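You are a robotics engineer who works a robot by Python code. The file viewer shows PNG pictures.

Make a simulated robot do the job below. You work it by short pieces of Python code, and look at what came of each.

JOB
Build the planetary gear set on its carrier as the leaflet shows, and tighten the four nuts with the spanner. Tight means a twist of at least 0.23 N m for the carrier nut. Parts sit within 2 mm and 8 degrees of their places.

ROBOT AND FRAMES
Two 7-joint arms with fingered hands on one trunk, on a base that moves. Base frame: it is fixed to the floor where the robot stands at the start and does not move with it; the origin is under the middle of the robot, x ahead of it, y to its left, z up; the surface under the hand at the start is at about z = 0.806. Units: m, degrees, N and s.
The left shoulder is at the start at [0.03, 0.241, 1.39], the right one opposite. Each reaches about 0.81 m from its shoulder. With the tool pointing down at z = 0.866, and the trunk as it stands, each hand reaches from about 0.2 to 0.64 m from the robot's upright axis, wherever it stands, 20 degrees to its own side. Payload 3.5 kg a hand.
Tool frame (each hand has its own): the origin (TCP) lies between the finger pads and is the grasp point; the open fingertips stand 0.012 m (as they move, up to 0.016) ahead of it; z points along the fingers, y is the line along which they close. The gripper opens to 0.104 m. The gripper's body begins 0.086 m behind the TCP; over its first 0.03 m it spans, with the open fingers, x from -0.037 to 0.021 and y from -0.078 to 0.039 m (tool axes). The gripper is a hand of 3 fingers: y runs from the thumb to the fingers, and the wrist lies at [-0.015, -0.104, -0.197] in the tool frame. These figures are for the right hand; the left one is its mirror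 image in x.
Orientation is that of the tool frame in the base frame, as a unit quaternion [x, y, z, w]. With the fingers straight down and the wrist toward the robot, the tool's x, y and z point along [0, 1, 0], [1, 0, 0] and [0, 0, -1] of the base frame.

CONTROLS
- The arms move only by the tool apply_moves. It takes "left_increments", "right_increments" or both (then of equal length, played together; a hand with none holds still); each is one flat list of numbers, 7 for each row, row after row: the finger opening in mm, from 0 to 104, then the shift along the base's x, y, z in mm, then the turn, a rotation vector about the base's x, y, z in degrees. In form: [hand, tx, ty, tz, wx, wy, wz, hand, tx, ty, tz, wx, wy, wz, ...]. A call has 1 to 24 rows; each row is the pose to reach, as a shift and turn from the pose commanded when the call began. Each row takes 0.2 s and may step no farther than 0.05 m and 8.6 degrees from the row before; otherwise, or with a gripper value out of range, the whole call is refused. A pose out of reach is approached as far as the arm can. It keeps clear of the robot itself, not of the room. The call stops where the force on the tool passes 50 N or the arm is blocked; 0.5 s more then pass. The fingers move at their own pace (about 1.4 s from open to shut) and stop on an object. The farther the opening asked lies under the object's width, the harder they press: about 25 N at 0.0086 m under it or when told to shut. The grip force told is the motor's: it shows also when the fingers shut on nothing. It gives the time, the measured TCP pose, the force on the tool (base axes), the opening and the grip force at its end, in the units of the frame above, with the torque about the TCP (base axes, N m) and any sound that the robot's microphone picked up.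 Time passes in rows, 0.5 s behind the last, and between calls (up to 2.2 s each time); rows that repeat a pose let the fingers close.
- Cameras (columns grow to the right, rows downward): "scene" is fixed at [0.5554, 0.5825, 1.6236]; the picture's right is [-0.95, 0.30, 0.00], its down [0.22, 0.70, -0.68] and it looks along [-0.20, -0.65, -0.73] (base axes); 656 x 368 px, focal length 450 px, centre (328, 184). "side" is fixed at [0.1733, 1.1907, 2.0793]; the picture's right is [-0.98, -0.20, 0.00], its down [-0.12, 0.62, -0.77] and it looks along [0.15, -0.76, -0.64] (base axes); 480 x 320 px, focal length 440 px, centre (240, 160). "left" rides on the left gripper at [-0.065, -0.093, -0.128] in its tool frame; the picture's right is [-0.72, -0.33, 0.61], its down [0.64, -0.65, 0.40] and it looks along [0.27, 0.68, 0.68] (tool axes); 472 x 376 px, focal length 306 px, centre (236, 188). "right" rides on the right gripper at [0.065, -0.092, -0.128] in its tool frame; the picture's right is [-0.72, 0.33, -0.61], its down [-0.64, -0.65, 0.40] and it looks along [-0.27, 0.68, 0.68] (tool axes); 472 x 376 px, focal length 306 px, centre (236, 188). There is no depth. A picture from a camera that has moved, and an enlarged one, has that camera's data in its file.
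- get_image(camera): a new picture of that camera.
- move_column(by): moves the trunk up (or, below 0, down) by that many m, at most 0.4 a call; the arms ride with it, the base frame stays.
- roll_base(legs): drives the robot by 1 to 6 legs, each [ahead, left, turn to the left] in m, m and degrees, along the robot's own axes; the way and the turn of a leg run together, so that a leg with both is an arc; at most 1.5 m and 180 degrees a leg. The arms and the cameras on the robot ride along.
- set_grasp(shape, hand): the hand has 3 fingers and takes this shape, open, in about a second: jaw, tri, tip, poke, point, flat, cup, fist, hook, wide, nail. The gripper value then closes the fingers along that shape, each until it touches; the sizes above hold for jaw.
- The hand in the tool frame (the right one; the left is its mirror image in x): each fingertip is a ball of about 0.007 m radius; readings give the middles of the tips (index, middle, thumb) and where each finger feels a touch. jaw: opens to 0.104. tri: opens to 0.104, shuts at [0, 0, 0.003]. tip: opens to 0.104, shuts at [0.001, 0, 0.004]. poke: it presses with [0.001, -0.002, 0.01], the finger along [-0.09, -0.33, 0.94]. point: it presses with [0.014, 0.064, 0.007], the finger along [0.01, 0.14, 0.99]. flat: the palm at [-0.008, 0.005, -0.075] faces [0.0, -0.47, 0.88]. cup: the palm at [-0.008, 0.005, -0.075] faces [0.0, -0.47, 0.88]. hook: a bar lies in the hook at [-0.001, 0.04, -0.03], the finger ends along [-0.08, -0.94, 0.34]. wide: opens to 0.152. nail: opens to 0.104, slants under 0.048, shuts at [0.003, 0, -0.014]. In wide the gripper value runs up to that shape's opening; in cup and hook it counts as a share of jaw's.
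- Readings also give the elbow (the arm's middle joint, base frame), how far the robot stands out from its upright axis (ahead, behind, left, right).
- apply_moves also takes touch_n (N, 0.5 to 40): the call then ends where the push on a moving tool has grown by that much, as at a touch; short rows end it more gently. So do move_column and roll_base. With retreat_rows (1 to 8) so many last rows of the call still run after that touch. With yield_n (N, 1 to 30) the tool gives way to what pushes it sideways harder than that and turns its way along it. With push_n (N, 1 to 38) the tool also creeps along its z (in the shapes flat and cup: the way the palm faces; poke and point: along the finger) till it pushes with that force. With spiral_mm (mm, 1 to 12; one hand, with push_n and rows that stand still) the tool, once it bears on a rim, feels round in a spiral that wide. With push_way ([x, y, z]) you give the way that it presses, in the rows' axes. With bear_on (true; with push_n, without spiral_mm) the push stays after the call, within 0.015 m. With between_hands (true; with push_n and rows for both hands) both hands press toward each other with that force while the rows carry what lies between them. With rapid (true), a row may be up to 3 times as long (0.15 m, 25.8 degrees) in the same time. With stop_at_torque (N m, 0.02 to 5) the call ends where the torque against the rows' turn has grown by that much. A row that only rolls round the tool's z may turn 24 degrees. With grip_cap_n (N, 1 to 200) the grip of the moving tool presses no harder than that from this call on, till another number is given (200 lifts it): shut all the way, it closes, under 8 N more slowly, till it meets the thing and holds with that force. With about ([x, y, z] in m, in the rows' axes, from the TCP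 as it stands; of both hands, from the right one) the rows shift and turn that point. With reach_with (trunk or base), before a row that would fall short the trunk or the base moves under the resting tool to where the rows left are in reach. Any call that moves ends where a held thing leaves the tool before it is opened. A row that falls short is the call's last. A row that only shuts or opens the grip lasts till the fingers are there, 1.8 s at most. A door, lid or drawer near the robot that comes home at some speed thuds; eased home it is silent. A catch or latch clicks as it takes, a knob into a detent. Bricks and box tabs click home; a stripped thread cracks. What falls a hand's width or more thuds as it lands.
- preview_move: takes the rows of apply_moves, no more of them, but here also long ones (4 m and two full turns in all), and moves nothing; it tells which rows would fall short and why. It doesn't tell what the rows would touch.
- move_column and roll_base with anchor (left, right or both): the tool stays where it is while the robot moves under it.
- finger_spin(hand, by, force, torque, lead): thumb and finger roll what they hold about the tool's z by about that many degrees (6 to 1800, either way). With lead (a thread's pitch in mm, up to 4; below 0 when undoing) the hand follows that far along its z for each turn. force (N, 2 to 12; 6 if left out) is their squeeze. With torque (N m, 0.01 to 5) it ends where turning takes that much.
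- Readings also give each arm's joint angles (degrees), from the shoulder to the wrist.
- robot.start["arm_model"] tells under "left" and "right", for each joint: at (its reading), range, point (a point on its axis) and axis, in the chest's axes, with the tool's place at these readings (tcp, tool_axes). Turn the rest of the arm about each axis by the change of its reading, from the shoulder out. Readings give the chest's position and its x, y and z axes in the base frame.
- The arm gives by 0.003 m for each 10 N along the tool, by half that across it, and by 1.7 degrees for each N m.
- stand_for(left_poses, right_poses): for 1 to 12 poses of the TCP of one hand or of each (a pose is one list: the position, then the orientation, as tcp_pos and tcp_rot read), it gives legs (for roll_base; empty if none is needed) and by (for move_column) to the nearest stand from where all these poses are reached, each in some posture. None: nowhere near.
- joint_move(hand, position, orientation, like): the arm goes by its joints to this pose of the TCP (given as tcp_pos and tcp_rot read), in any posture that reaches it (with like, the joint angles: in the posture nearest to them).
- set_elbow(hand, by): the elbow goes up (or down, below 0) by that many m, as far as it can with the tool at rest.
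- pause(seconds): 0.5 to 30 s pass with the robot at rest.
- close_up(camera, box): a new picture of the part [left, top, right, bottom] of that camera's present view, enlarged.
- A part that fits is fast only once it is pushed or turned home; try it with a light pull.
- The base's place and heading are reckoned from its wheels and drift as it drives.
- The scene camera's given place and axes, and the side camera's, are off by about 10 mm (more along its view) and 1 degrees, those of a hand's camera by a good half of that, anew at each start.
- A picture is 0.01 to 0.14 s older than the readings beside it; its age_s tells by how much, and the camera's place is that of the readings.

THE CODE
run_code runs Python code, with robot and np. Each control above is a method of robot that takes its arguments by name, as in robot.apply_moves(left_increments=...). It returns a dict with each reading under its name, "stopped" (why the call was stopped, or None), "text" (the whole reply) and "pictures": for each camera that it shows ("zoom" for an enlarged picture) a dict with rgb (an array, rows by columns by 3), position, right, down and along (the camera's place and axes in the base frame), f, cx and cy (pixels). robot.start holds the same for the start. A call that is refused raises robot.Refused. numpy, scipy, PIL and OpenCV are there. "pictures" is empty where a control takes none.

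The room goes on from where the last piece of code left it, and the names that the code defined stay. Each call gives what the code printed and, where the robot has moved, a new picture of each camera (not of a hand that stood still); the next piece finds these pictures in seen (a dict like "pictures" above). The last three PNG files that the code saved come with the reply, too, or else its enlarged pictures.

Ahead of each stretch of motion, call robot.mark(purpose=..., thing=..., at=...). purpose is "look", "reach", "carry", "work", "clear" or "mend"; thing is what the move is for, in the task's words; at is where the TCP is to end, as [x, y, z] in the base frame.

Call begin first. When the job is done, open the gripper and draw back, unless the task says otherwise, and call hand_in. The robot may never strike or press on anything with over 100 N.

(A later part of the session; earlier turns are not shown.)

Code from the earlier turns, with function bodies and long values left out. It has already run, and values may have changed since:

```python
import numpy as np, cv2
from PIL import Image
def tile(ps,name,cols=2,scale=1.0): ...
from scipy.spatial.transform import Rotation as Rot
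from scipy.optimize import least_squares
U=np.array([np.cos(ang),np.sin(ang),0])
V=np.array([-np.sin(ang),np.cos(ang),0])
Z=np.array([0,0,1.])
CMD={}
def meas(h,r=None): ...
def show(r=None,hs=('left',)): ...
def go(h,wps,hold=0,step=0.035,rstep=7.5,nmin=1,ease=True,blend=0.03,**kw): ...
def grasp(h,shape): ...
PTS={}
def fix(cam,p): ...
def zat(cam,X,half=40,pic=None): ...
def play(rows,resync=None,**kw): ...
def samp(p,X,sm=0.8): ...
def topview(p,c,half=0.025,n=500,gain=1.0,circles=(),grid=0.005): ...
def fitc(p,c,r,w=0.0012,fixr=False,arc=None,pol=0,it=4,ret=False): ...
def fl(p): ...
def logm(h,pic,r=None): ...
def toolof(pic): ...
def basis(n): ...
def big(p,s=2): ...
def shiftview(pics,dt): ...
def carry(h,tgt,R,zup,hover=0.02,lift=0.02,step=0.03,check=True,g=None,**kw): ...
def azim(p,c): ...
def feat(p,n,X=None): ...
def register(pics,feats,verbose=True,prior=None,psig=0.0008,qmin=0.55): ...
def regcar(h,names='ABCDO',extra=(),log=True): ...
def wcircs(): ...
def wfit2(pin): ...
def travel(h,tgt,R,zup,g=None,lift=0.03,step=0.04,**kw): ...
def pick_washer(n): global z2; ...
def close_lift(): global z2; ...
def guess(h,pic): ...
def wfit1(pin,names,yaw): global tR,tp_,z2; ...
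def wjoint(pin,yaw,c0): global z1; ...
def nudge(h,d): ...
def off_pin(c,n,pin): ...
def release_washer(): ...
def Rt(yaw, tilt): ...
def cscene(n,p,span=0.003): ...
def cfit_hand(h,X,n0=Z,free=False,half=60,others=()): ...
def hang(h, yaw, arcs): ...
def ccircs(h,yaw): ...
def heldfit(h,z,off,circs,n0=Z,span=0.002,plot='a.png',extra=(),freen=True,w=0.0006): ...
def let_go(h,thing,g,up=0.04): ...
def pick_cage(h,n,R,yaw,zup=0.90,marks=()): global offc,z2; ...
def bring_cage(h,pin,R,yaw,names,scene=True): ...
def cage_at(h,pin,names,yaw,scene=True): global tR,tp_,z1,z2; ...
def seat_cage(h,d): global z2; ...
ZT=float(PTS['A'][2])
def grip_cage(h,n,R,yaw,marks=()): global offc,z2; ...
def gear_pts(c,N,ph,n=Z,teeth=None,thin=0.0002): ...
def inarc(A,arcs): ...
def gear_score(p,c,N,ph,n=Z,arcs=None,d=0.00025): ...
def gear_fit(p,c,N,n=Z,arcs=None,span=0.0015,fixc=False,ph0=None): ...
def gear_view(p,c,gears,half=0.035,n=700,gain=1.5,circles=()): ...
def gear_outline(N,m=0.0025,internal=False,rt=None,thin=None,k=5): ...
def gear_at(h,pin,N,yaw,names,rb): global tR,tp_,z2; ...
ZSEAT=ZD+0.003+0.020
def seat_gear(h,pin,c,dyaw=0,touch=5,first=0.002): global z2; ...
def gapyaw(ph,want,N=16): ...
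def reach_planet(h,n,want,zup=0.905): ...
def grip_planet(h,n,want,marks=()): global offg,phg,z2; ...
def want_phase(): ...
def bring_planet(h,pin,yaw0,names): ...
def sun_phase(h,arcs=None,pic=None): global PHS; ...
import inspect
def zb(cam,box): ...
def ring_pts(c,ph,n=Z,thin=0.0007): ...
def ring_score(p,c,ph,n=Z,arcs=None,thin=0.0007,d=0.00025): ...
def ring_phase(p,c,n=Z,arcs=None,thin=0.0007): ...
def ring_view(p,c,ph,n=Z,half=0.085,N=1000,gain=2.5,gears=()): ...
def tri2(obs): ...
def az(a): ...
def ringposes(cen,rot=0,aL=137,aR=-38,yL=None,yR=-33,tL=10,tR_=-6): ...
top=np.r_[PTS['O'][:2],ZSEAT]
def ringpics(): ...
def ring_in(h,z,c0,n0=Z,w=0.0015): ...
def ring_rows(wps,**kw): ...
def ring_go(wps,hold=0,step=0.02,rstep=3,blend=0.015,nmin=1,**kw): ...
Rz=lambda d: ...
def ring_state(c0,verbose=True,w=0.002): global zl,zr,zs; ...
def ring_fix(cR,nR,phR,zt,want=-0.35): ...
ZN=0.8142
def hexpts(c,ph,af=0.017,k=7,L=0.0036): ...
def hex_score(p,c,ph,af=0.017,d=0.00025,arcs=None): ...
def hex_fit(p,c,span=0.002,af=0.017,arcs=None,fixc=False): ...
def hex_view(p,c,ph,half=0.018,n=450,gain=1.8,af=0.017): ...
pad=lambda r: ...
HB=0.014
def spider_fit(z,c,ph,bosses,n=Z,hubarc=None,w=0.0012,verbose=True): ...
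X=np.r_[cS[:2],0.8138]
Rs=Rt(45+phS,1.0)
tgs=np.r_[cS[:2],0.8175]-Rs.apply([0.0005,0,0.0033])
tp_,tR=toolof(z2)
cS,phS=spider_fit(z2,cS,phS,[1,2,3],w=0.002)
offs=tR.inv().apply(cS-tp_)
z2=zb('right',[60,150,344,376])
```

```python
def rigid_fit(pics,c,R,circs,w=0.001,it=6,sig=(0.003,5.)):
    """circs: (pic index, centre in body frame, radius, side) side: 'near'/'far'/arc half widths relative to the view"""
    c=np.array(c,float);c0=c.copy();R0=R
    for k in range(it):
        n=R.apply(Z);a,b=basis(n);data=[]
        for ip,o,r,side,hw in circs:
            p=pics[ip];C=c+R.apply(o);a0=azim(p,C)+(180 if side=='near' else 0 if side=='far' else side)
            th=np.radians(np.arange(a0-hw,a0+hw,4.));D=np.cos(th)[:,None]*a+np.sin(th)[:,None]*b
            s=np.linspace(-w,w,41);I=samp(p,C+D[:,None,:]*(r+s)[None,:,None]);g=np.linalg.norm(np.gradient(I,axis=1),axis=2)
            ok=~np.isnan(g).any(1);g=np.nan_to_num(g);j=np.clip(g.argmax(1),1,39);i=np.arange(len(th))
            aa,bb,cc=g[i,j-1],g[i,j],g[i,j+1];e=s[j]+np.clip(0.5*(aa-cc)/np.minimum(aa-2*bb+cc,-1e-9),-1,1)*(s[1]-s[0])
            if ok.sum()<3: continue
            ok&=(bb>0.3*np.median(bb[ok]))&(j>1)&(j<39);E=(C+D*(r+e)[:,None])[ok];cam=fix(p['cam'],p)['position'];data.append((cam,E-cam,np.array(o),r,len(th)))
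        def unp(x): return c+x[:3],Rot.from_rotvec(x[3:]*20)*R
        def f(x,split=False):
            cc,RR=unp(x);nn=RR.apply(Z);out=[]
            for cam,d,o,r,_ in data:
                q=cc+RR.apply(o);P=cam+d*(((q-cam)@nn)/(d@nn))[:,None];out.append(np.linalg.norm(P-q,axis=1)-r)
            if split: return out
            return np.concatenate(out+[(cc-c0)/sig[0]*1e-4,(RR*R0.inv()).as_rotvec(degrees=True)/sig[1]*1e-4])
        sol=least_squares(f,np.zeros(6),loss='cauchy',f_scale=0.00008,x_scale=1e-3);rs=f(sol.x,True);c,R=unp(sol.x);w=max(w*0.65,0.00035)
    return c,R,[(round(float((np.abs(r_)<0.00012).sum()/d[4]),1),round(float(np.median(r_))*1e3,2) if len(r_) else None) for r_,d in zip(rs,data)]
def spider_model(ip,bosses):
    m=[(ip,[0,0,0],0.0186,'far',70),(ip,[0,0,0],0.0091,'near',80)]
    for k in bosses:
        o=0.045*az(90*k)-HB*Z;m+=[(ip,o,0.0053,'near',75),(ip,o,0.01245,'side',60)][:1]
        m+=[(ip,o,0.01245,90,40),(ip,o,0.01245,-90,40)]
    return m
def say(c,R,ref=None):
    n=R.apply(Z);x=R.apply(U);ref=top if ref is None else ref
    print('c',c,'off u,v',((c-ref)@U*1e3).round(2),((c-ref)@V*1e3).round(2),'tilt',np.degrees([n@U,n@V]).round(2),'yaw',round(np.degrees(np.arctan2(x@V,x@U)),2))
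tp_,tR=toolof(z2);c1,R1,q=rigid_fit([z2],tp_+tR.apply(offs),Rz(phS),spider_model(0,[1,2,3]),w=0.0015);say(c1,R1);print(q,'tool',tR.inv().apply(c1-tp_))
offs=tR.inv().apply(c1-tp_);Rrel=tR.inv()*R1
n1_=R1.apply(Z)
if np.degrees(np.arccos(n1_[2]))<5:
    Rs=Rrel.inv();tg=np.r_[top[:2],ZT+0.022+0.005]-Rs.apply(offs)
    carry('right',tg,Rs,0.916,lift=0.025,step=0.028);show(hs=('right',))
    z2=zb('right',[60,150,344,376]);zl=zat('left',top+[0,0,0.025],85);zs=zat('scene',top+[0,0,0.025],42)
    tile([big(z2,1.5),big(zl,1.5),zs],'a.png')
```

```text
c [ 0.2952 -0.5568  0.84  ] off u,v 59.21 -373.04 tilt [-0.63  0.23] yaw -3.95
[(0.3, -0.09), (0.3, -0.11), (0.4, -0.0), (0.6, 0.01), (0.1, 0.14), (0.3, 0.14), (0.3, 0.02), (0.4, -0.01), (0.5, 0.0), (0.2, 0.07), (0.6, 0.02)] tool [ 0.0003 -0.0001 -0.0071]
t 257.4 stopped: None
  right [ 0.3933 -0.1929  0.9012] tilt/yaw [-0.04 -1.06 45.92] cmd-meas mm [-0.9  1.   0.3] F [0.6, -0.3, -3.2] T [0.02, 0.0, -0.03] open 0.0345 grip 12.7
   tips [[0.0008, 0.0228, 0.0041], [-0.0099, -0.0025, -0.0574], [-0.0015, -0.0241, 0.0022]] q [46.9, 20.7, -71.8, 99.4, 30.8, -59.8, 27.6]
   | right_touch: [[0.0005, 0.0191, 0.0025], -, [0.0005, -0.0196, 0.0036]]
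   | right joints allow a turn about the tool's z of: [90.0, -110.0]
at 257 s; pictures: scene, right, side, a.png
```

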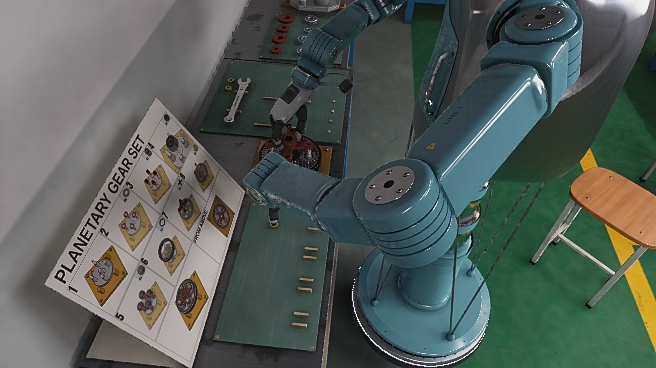

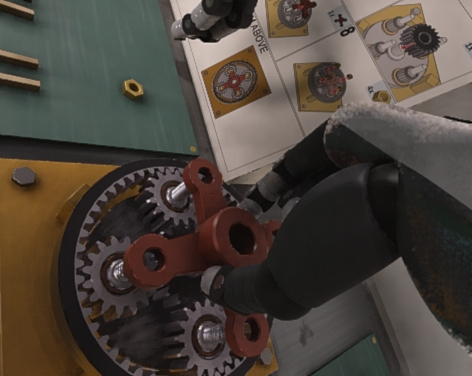

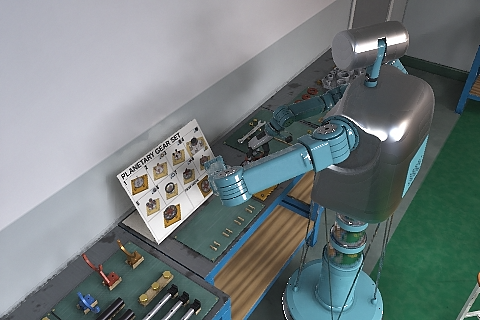

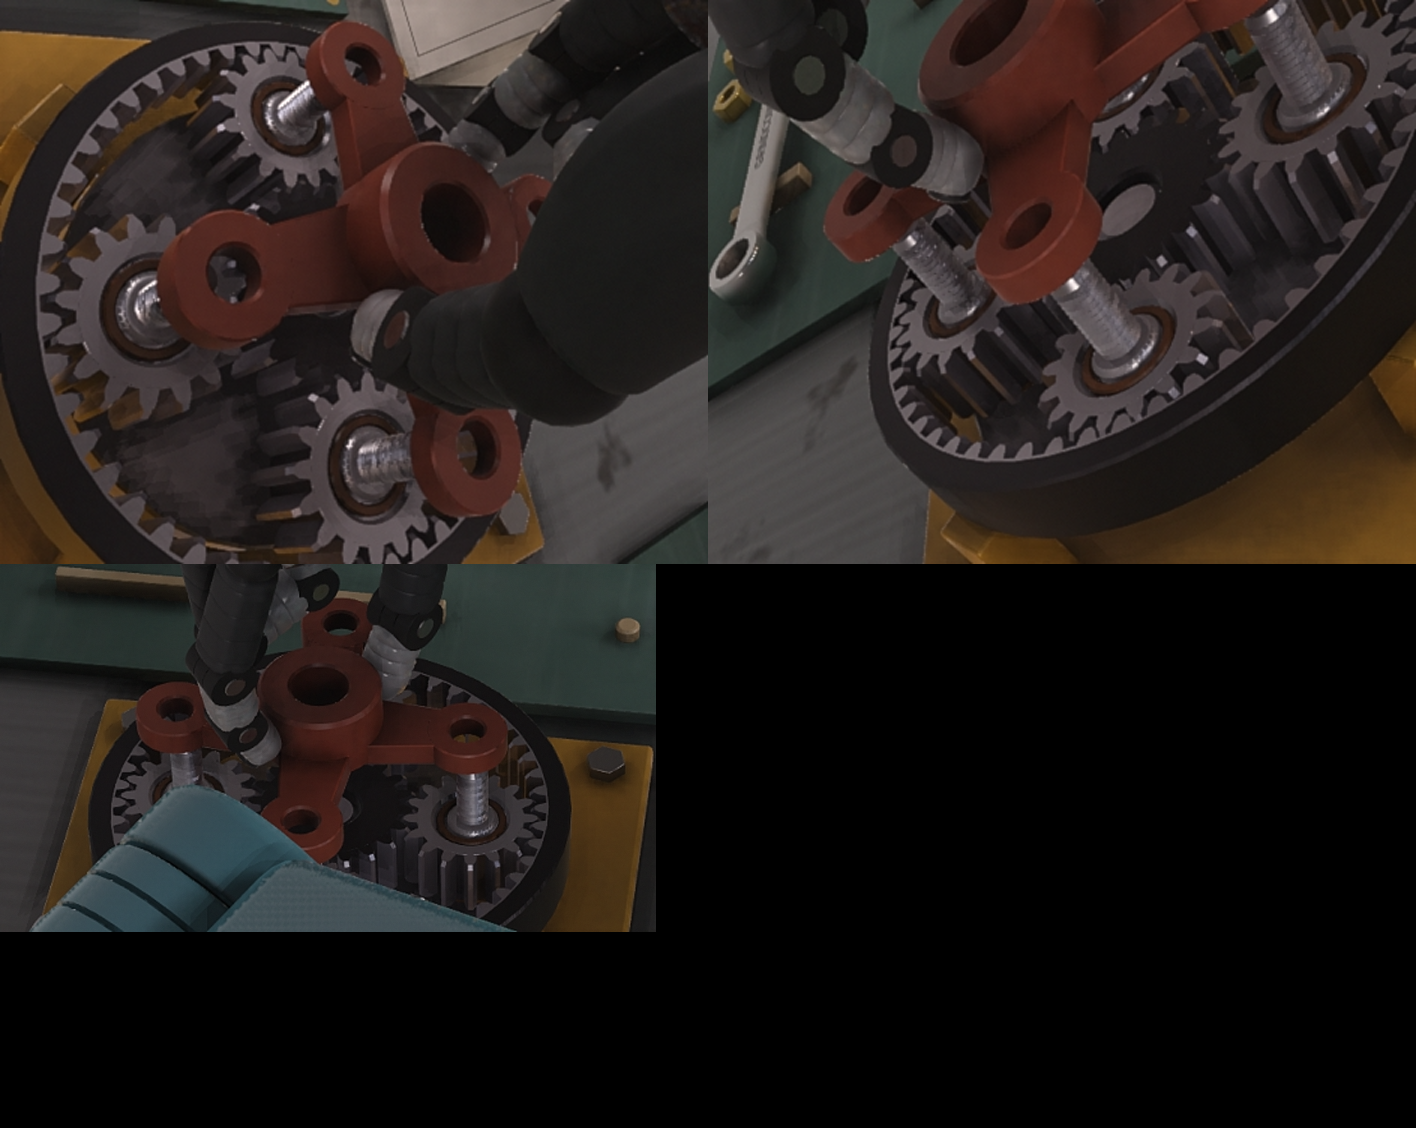

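```python
cring,_,q=fitc(zs,top,0.06879,w=0.002,arc=[(170,350)],pol=-1,it=7,fixr=True);print('ring',cring-top,q);PTS['ring']=cring
def spider_state(c0,R0):
    global z2,zs,zl,tp_,tR
    z2=zb('right',[60,150,344,376]);logm('right',z2);md=zat('right',PTS['dotL_fr'],40);zs=zat('scene',top+[0,0,0.025],42)
    register([z2,md],[feat(md,'dotL_fr'),(z2,PTS['ring'],0.06879,[(100,240)])],prior=guess('right',z2),qmin=0.4);tp_,tR=toolof(z2)
    for nm,pics,model in(('hand',[z2],spider_model(0,[1,2,3])),('scene',[zs],spider_model(0,[0,1,2,3])),('both',[z2,zs],spider_model(0,[1,2,3])+spider_model(1,[0,1,2,3]))):
        c1,R1,q=rigid_fit(pics,c0 if c0 is not None else tp_+tR.apply(offs),R0 if R0 is not None else tR*Rrel,model,w=0.0012,sig=(0.002,3));print(nm,end=' ');say(c1,R1)
    return c1,R1
c1,R1=spider_state(None,None)
X=c1-HB*Z;tile([topview(p,X,0.065,650,2,circles=[(c1+R1.apply(0.045*az(90*k)-HB*Z),0.0053) for k in range(4)],grid=0.01) for p in(z2,zs)],'a.png')
```

```text
ring [-0.     -0.0005  0.    ] 0.5
view shift mm [-0.28 -1.14 -0.17] resid [ 0.6 -0.3 -0.1  0.2] [(0.84, 25.0), (0.79, 23.0)]
hand c [ 0.3929 -0.194   0.9083] off u,v 1.59 -1.72 tilt [0.9  0.36] yaw 1.29
scene c [ 0.3943 -0.1898  0.9117] off u,v 1.14 2.65 tilt [0.03 0.02] yaw 1.28
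both c [ 0.3933 -0.1939  0.9079] off u,v 1.94 -1.51 tilt [0.05 0.29] yaw 1.27
at 257 s; pictures: a.png
```

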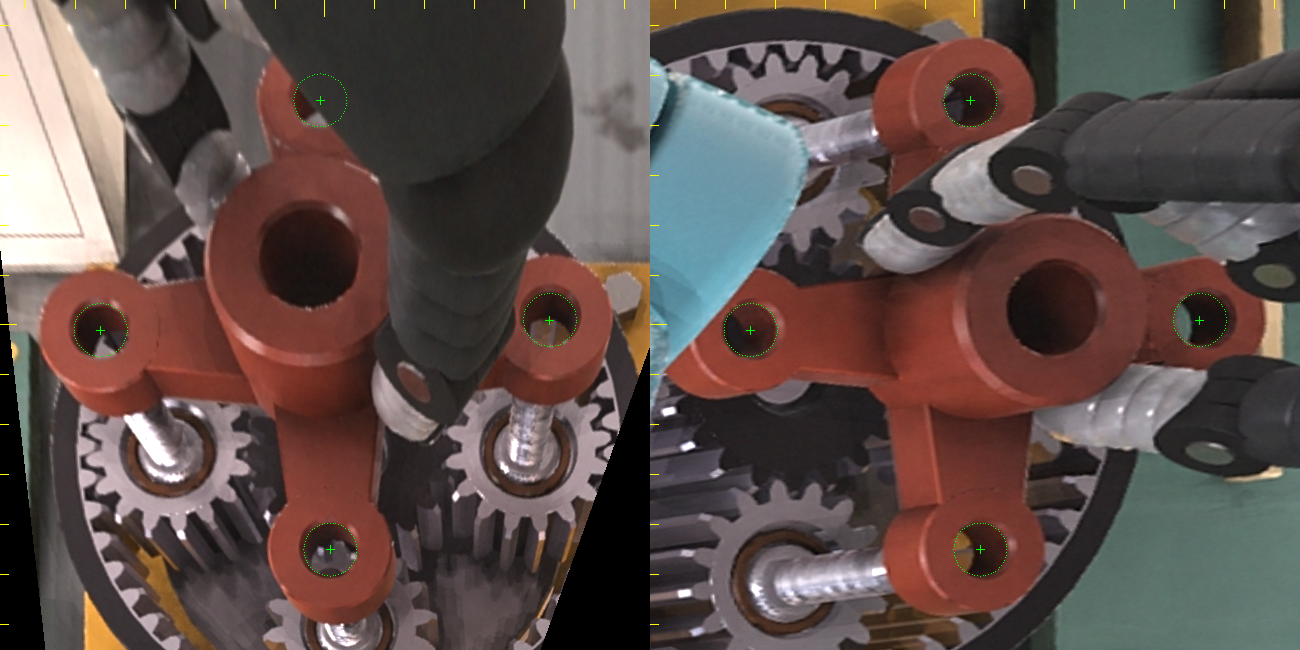

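```python
CMD['right'].update(p=tp_.copy(),R=tR)
offs=tR.inv().apply(c1-tp_);Rrel=tR.inv()*R1;Rs=Rrel.inv()
def at_z(z): return np.r_[top[:2],z]-Rs.apply(offs)
rows=[(at_z(ZT+0.022+dz*1e-3),Rs,0) for dz in(2.5,1.5,0,-2,-5,-9,-13,-17,-20,-22,-23)]
play({'right':rows},touch_n=6);show(hs=('right',));print('seat z',at_z(ZSEAT+0.022)[2])
z2=zb('right',[60,150,344,376]);zl=zat('left',top+[0,0,0.025],85);zs=zat('scene',top+[0,0,0.025],42)
tile([big(z2,1.5),big(zl,1.5),zs],'a.png')
```

```text
t 260.4 stopped: stopped in row 11 (right hand): the force on the tool changed by as much as was asked; the commanded pose now lies on the row's line, as far along as the tool got
  right [ 0.3936 -0.1919  0.8775] tilt/yaw [ 0.01 -1.28 44.93] cmd-meas mm [0. 0. 0.] F [-0.4, -1.9, -1.2] T [0.01, 0.02, -0.01] open 0.0325 grip 12.7
   tips [[-0.0004, 0.022, 0.0032], [-0.0099, -0.0025, -0.0574], [-0.0009, -0.0255, 0.0038]] q [44.5, 19.7, -72.4, 96.0, 28.0, -56.8, 28.0]
   | right_touch: [[0.0004, 0.0181, 0.0035], -, [0.0002, -0.0202, 0.003]]
   | right joints allow a turn about the tool's z of: [80.0, -110.0]
   | stopped in row 11 (right hand): the force on the tool changed by as much as was asked; the commanded pose now lies on the row's line, as far along as the tool got
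seat z 0.8745962947851269
at 260 s; pictures: scene, right, side, a.png
```

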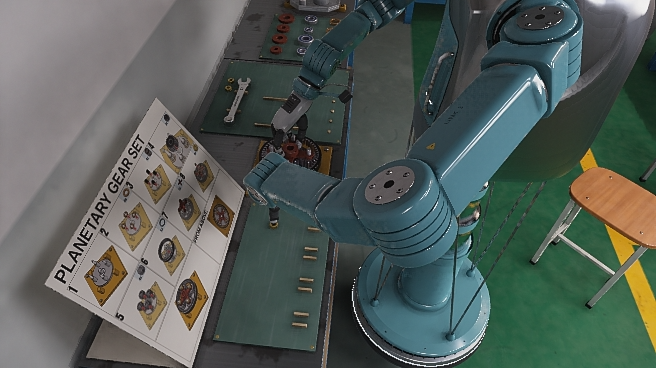

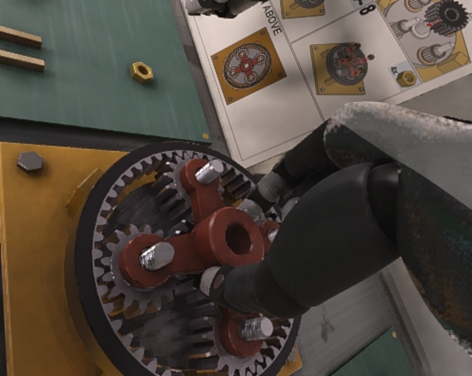

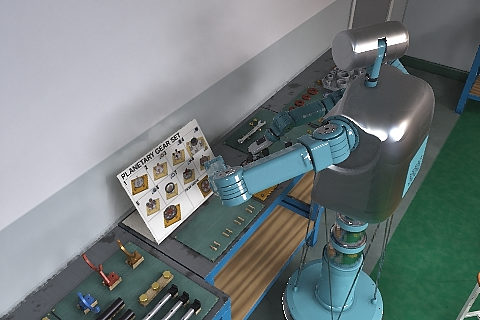

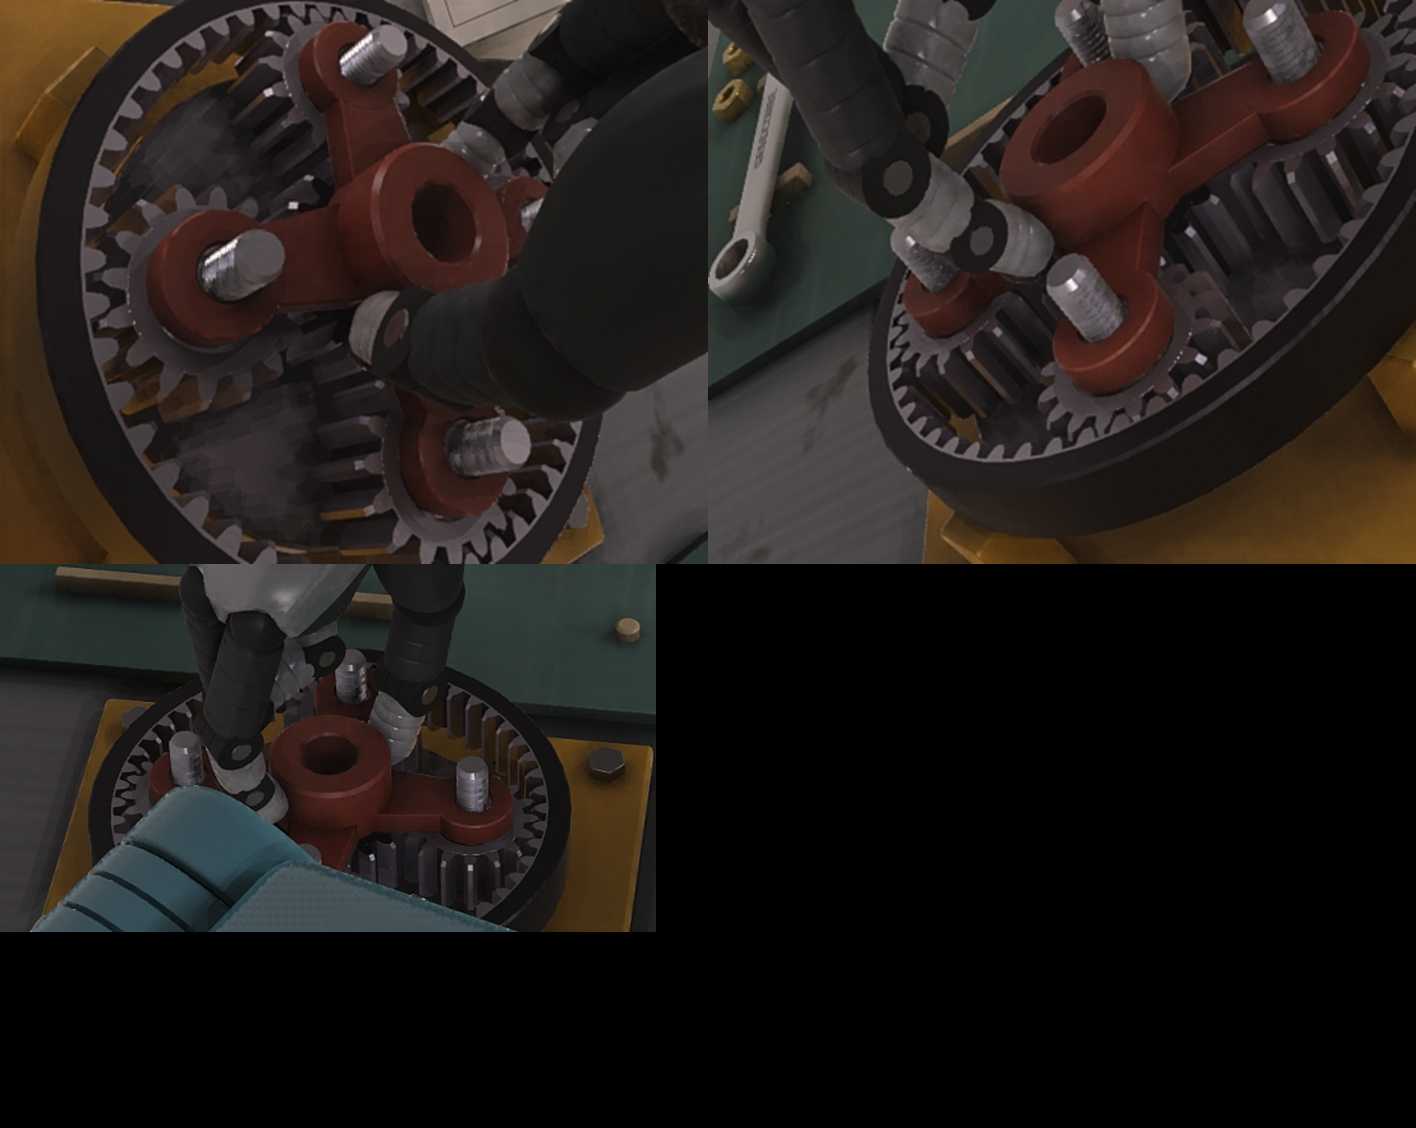

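```python
def spider_model2(ip,bosses):
    m=[(ip,[0,0,0],0.0186,'far',70),(ip,[0,0,0],0.0091,'near',80)]
    for k in bosses:
        o=0.045*az(90*k)-HB*Z;m+=[(ip,o,0.01245,90,40),(ip,o,0.01245,-90,40)]
    return m
z2=zb('right',[60,150,344,376]);tp_,tR=regcar('right',['A','C','D'],[z2]);zl=zat('left',top+[0,0,0.015],85);regcar('left',['A','C','dotL_fr'],[zl])
c1,R1,q=rigid_fit([z2,zs,zl],tp_+tR.apply(offs),Rot.identity(),spider_model2(0,[1,2,3])+spider_model2(1,[2])+spider_model2(2,[1,2]),w=0.0015,sig=(0.002,3));say(c1,R1);print(q,'bottom',c1[2]-0.022)
zz=zat('left',np.r_[PTS['A'][:2],0.862],28);zz2=zat('scene',np.r_[PTS['C'][:2],0.862],14);tile([big(zz,1.5),zz2],'a.png')
```

```text
view shift mm [-0.59 -0.69 -0.72] resid [ 0.9 -0.2  0.1  0.1 -0.9  0.2] [(0.88, 23.9), (0.77, 15.7), (0.93, 25.0)]
true tcp [ 0.3924 -0.1918  0.8761] cmd-true mm [ 1.16 -0.1   1.36] fk-true [0.8 1.4 0.9]
  skip [ 0.351 -0.174  0.882] 0.4 10.7
view shift mm [ 0.18 -0.26 -0.49] resid [-0.1 -0.7 -0.   0.6] [(0.76, 22.7), (0.89, 25.0)]
true tcp [ 0.4843 -0.0119  0.8946] cmd-true mm [0.02 1.23 0.41] fk-true [0.3 1.2 1.1]
c [ 0.3919 -0.1911  0.8815] off u,v -0.51 0.55 tilt [0.1  0.42] yaw -0.0
[(0.3, -0.01), (0.2, 0.02), (0.3, 0.02), (0.4, -0.1), (0.2, -0.1), (0.6, -0.03), (0.2, -0.07), (0.1, -0.21), (0.4, 0.03), (0.2, -0.17), (0.5, -0.03), (0.1, -0.11), (0.2, 0.1), (0.5, 0.04), (0.5, 0.03), (0.3, -0.06), (0.2, -0.03), (0.3, -0.01)] bottom 0.8594908390450907
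at 260 s; pictures: a.png
```

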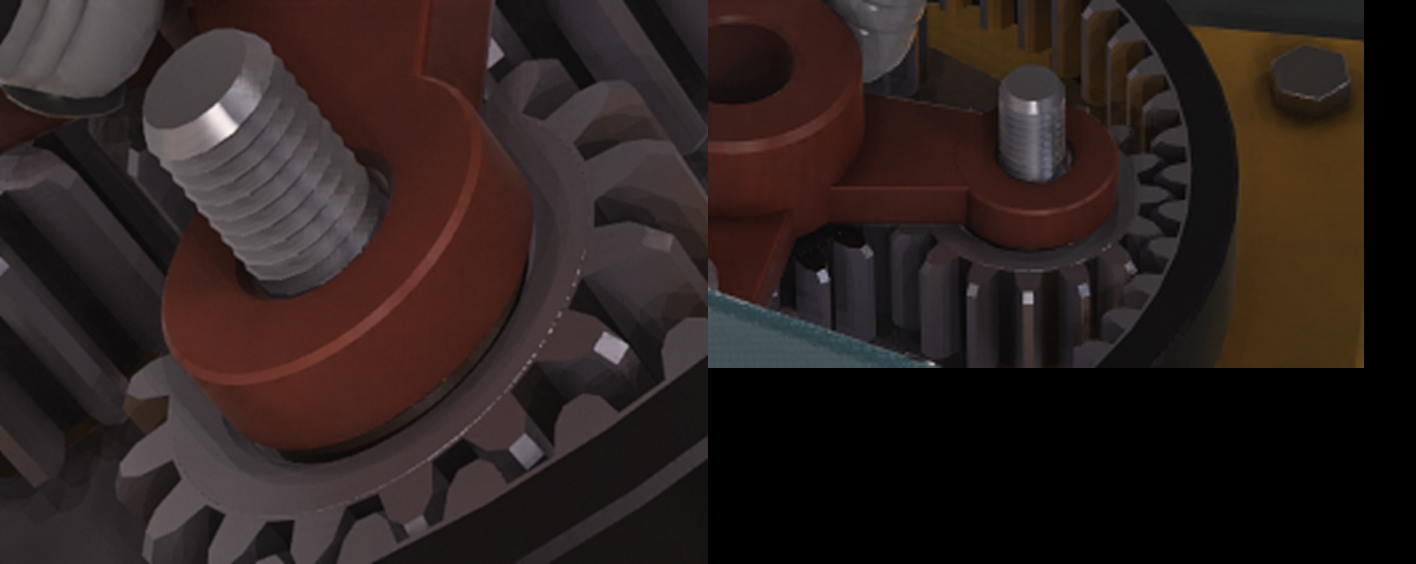

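```python
CMD['right'].update(p=tp_.copy()+[0.0005,0,0.0008],R=tR)
let_go('right','spider',50)
PTS['n4']=np.array([0.1981,-0.5610,ZN]);PTS['n1']=np.array([0.4744,-0.0338,ZN]);PTS['n2']=np.array([0.4694,-0.6062,ZN]);PTS['n3']=np.array([0.4841,-0.5696,ZN])
R=Rt(-5.2,0);tgt=np.r_[PTS['n4'][:2],0.801]-R.apply([0.002,0,0]);robot.mark(purpose="reach",thing="nut",at=fl(tgt))
travel('right',tgt+[0,0,0.03],R,0.908,g=50,lift=0.025)
grasp('right','nail');show(hs=('right',))
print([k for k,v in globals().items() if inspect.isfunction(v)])
```

```text
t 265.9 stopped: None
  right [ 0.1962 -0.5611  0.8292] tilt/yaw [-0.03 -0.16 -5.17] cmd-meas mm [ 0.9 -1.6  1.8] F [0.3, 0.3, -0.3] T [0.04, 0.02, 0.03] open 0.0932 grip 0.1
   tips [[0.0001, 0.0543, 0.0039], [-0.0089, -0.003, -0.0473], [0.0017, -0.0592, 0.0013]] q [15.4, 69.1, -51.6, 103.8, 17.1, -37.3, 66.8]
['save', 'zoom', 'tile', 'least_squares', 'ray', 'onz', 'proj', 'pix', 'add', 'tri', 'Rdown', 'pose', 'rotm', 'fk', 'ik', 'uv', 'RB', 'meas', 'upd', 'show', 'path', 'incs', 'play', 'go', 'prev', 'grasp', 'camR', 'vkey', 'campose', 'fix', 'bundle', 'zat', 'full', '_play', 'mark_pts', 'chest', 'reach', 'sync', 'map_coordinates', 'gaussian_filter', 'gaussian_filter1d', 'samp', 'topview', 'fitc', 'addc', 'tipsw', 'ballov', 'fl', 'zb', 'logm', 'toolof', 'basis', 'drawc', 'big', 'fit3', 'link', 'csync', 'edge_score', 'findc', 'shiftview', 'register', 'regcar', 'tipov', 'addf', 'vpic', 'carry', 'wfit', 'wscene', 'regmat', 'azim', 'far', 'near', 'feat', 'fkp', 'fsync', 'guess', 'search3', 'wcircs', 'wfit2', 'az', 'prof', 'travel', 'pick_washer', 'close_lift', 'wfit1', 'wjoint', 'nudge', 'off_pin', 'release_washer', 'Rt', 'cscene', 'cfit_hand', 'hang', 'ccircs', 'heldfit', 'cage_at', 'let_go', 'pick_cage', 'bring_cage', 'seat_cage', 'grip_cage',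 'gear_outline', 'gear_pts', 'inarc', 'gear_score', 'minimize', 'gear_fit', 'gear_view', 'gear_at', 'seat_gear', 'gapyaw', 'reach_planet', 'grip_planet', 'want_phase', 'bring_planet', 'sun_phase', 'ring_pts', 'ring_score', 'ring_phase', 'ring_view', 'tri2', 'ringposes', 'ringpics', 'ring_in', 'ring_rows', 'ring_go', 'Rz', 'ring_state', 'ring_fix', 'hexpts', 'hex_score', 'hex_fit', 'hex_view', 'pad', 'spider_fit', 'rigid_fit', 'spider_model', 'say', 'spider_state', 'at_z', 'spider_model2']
at 266 s; pictures: scene, right, side
```

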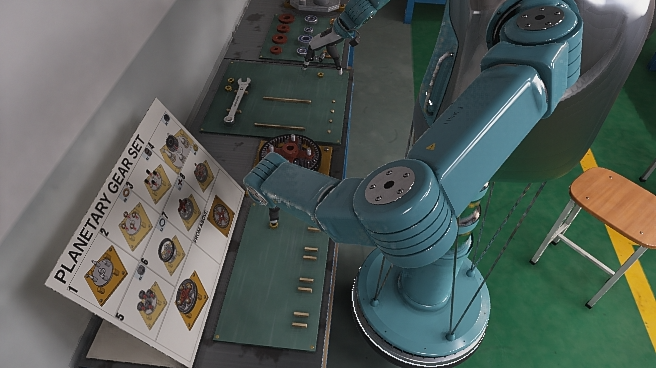

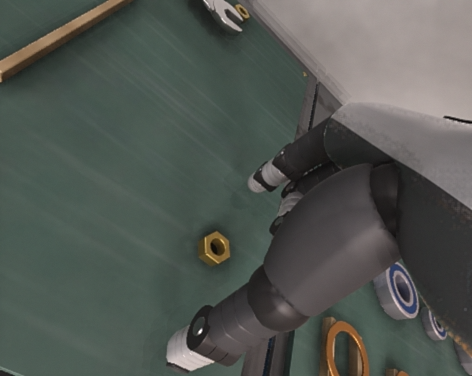

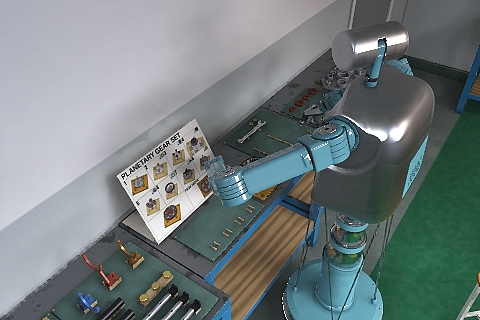

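```python
def nut_look(h,X,span=0.002):
    global z2,tp_,tR
    z2=zat(h,X,45);logm(h,z2);shiftview([z2],guess(h,z2)-toolof(z2)[0]);tp_,tR=toolof(z2)
    c_,ph_,s=hex_fit(z2,X,span=span);print('nut',c_,'moved',((c_-X)*1e3).round(1),'ph',ph_,s,'in tool',tR.inv().apply(c_-tp_).round(4));return c_,ph_
cN,phN=nut_look('right',PTS['n4']);tile([hex_view(z2,cN,phN),z2],'a.png')
```

```text
nut [ 0.198  -0.5607  0.8142] moved [-0.1  0.3  0. ] ph 55.2 25.0 in tool [0.0012 0.0016 0.0157]
at 268 s; pictures: a.png
```

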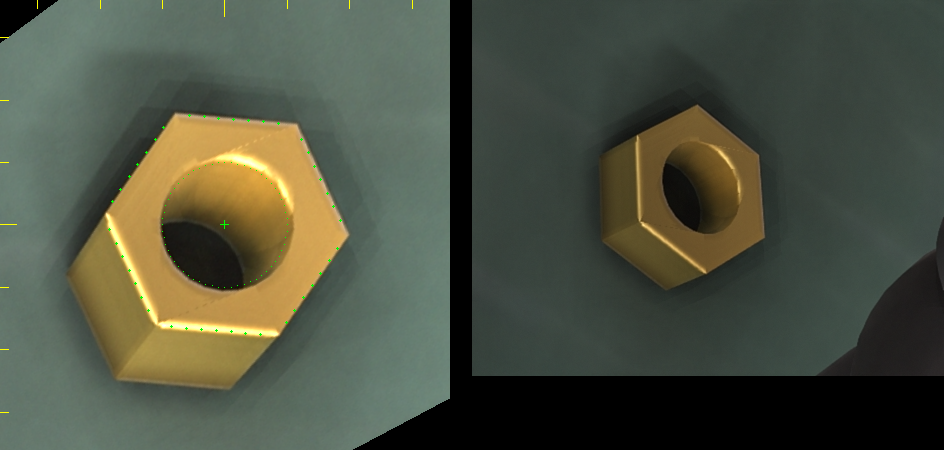

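```python
CMD['right'].update(p=tp_.copy(),R=tR)
R=Rt(phN-60,0);tgt=np.r_[cN[:2],0.8048]-R.apply([0.002,-0.0005,0])
play({'right':[(np.r_[tgt[:2],z_],R,28) for z_ in(0.828,0.826,0.823,0.820,0.815,0.810,0.8065,0.8048,0.8048)]});show(hs=('right',))
cN,phN=nut_look('right',cN);z3=zat('right',cN,75);zs=zat('scene',cN,22);tile([big(z3,1.6),zs],'a.png')
```

```text
t 272.1 stopped: None
  right [ 0.1977 -0.5619  0.8055] tilt/yaw [-0.03 -0.16 -4.92] cmd-meas mm [-0.2 -0.8 -0.7] F [0.4, 0.1, 0.5] T [-0.05, 0.0, 0.04] open 0.0279 grip 0.0
   tips [[0.002, 0.0214, -0.0142], [-0.0091, -0.0045, -0.0471], [0.0019, -0.0218, -0.0149]] q [15.2, 65.4, -52.1, 98.4, 15.6, -34.5, 65.4]
   | right joints allow a turn about the tool's z of: [180.0, -20.0]
nut [ 0.1979 -0.5608  0.8142] moved [-0.1 -0.1  0. ] ph 56.3 23.1 in tool [ 0.0012 -0.001  -0.0088]
at 272 s; pictures: scene, right, side, a.png
```

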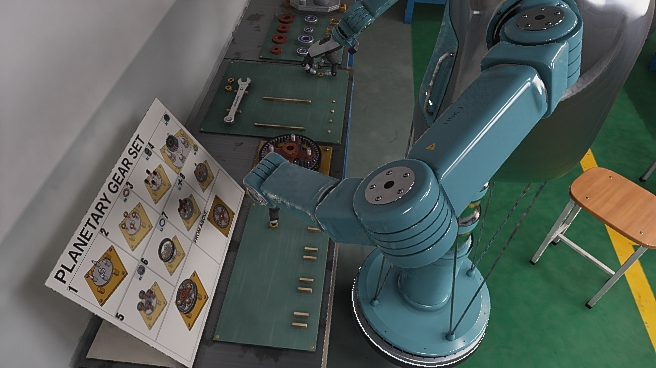

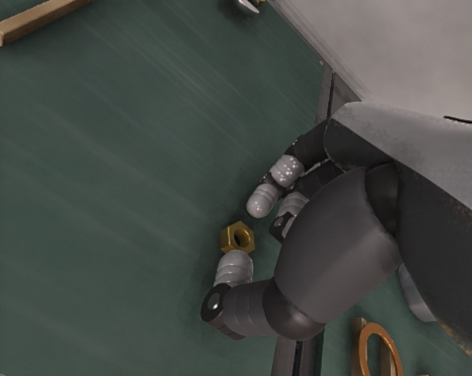

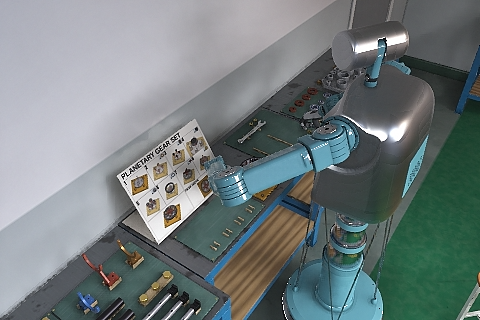

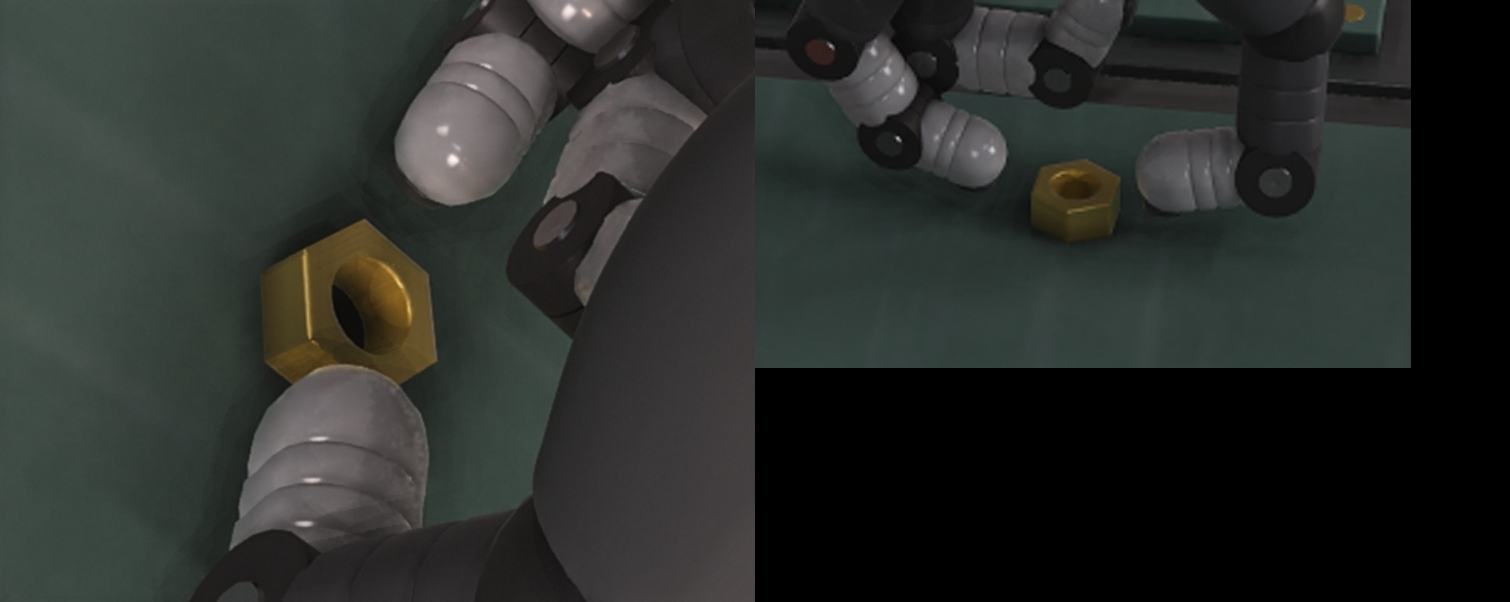

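```python
def nail_pick(h,cN,o=(0.002,-0.0003)):
    global z2
    R=CMD[h]['R'];d=cN-(tp_+tR.apply([o[0] if h=='right' else -o[0],o[1],0]));d[2]=0
    p1=CMD[h]['p']+d
    play({h:[(p1-[0,0,0.002],R,28)]*4},push_n=3);show(hs=(h,))
    play({h:[(CMD[h]['p'],CMD[h]['R'],0)]*2},push_n=3,grip_cap_n=5);show(hs=(h,))
    z2=zat(h,cN,50);Image.fromarray(big(z2,1.6)).save('a.png')
nail_pick('right',cN)
```

```text
t 273.1 stopped: None
  right [ 0.1976 -0.5635  0.7991] tilt/yaw [-0.03 -0.16 -4.92] cmd-meas mm [0. 0. 0.] F [0.3, 0.0, 2.4] T [0.03, -0.02, 0.01] open 0.0274 grip 0.0
   tips [[0.002, 0.0214, -0.0142], [-0.0091, -0.0045, -0.0471], [0.0019, -0.0218, -0.0149]] q [14.8, 64.6, -52.1, 97.2, 14.8, -33.7, 65.5]
   | left_mean force: [0.13, 0.04, 0.05]
   | right_mean force: [0.18, 0.14, 0.42]
   | right_touch: [[0.0054, 0.0182, -0.0072], -, [0.0018, -0.0226, -0.0078]]
   | right joints allow a turn about the tool's z of: [180.0, -20.0]
t 274.4 stopped: None
  right [ 0.1974 -0.563   0.7989] tilt/yaw [-0.03 -0.16 -4.92] cmd-meas mm [0. 0. 0.] F [0.1, -0.3, 2.8] T [-0.01, -0.02, -0.01] open 0.0141 grip 5.4
   tips [[0.0034, 0.0125, -0.0135], [-0.0096, -0.0034, -0.0502], [0.0028, -0.0157, -0.0149]] q [14.6, 64.6, -52.0, 97.2, 14.6, -33.7, 65.7]
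   | left_mean force: [0.1, 0.07, -0.12]
   | right_mean force: [0.37, -0.34, 3.1]
   | right_touch: [[0.0028, 0.0098, -0.01], -, [0.0033, -0.0087, -0.0149]]
   | right joints allow a turn about the tool's z of: [180.0, -20.0]
at 274 s; pictures: scene, right, side, a.png
```

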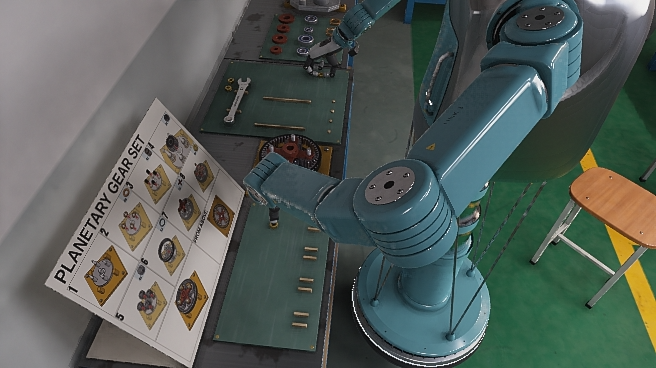

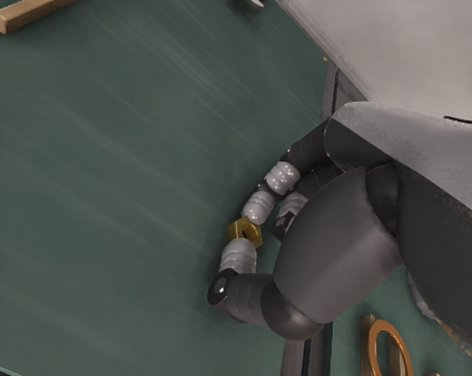

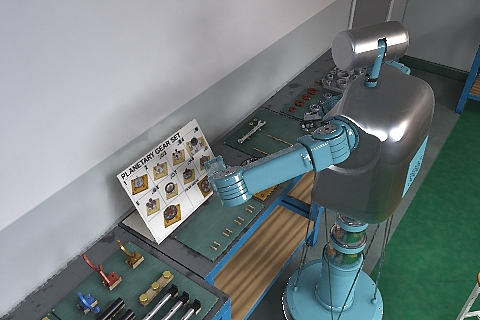

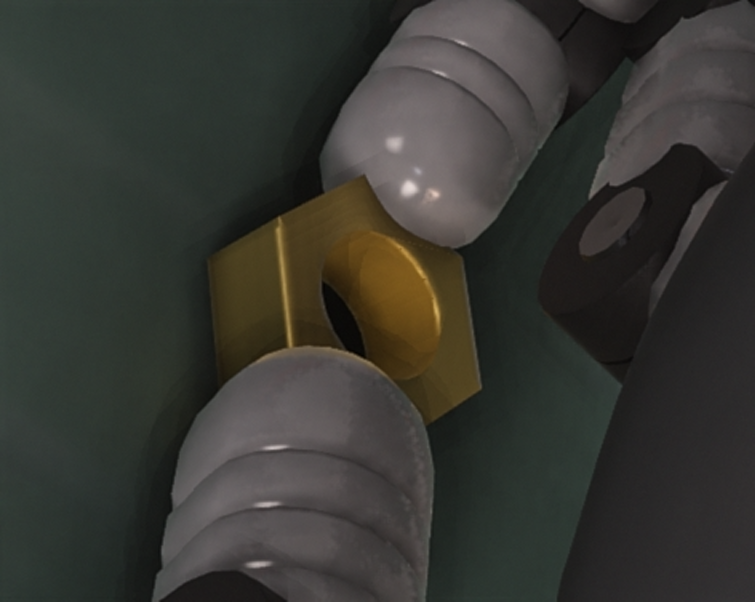

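```python
robot.mark(purpose="carry",thing="nut",at=fl(np.r_[PTS['D'][:2],0.874]))
p1=CMD['right']['p'];play({'right':[(p1+[0,0,d],CMD['right']['R'],0) for d in(0.004,0.012,0.020,0.026,0.028)]});show(hs=('right',))
X=meas('right')[0]+[0,0,0.012];z2=zat('right',X,50);zs=zat('scene',X,16);tile([big(z2,1.6),zs],'a.png')
```

```text
t 275.7 stopped: None
  right [ 0.1975 -0.5632  0.8257] tilt/yaw [-0.09 -0.07 -4.92] cmd-meas mm [-0.1  0.2  1.2] F [-0.3, 0.4, 0.0] T [-0.02, -0.01, -0.01] open 0.0126 grip 4.7
   tips [[0.0034, 0.0125, -0.0135], [-0.0091, -0.0039, -0.0565], [0.0017, -0.0144, -0.015]] q [15.3, 68.4, -51.2, 102.5, 17.6, -36.4, 65.3]
   | right_touch: [[0.0014, 0.0079, -0.0123], -, [0.002, -0.0094, -0.0145]]
   | right joints allow a turn about the tool's z of: [160.0, -20.0]
at 276 s; pictures: scene, right, side, a.png
```

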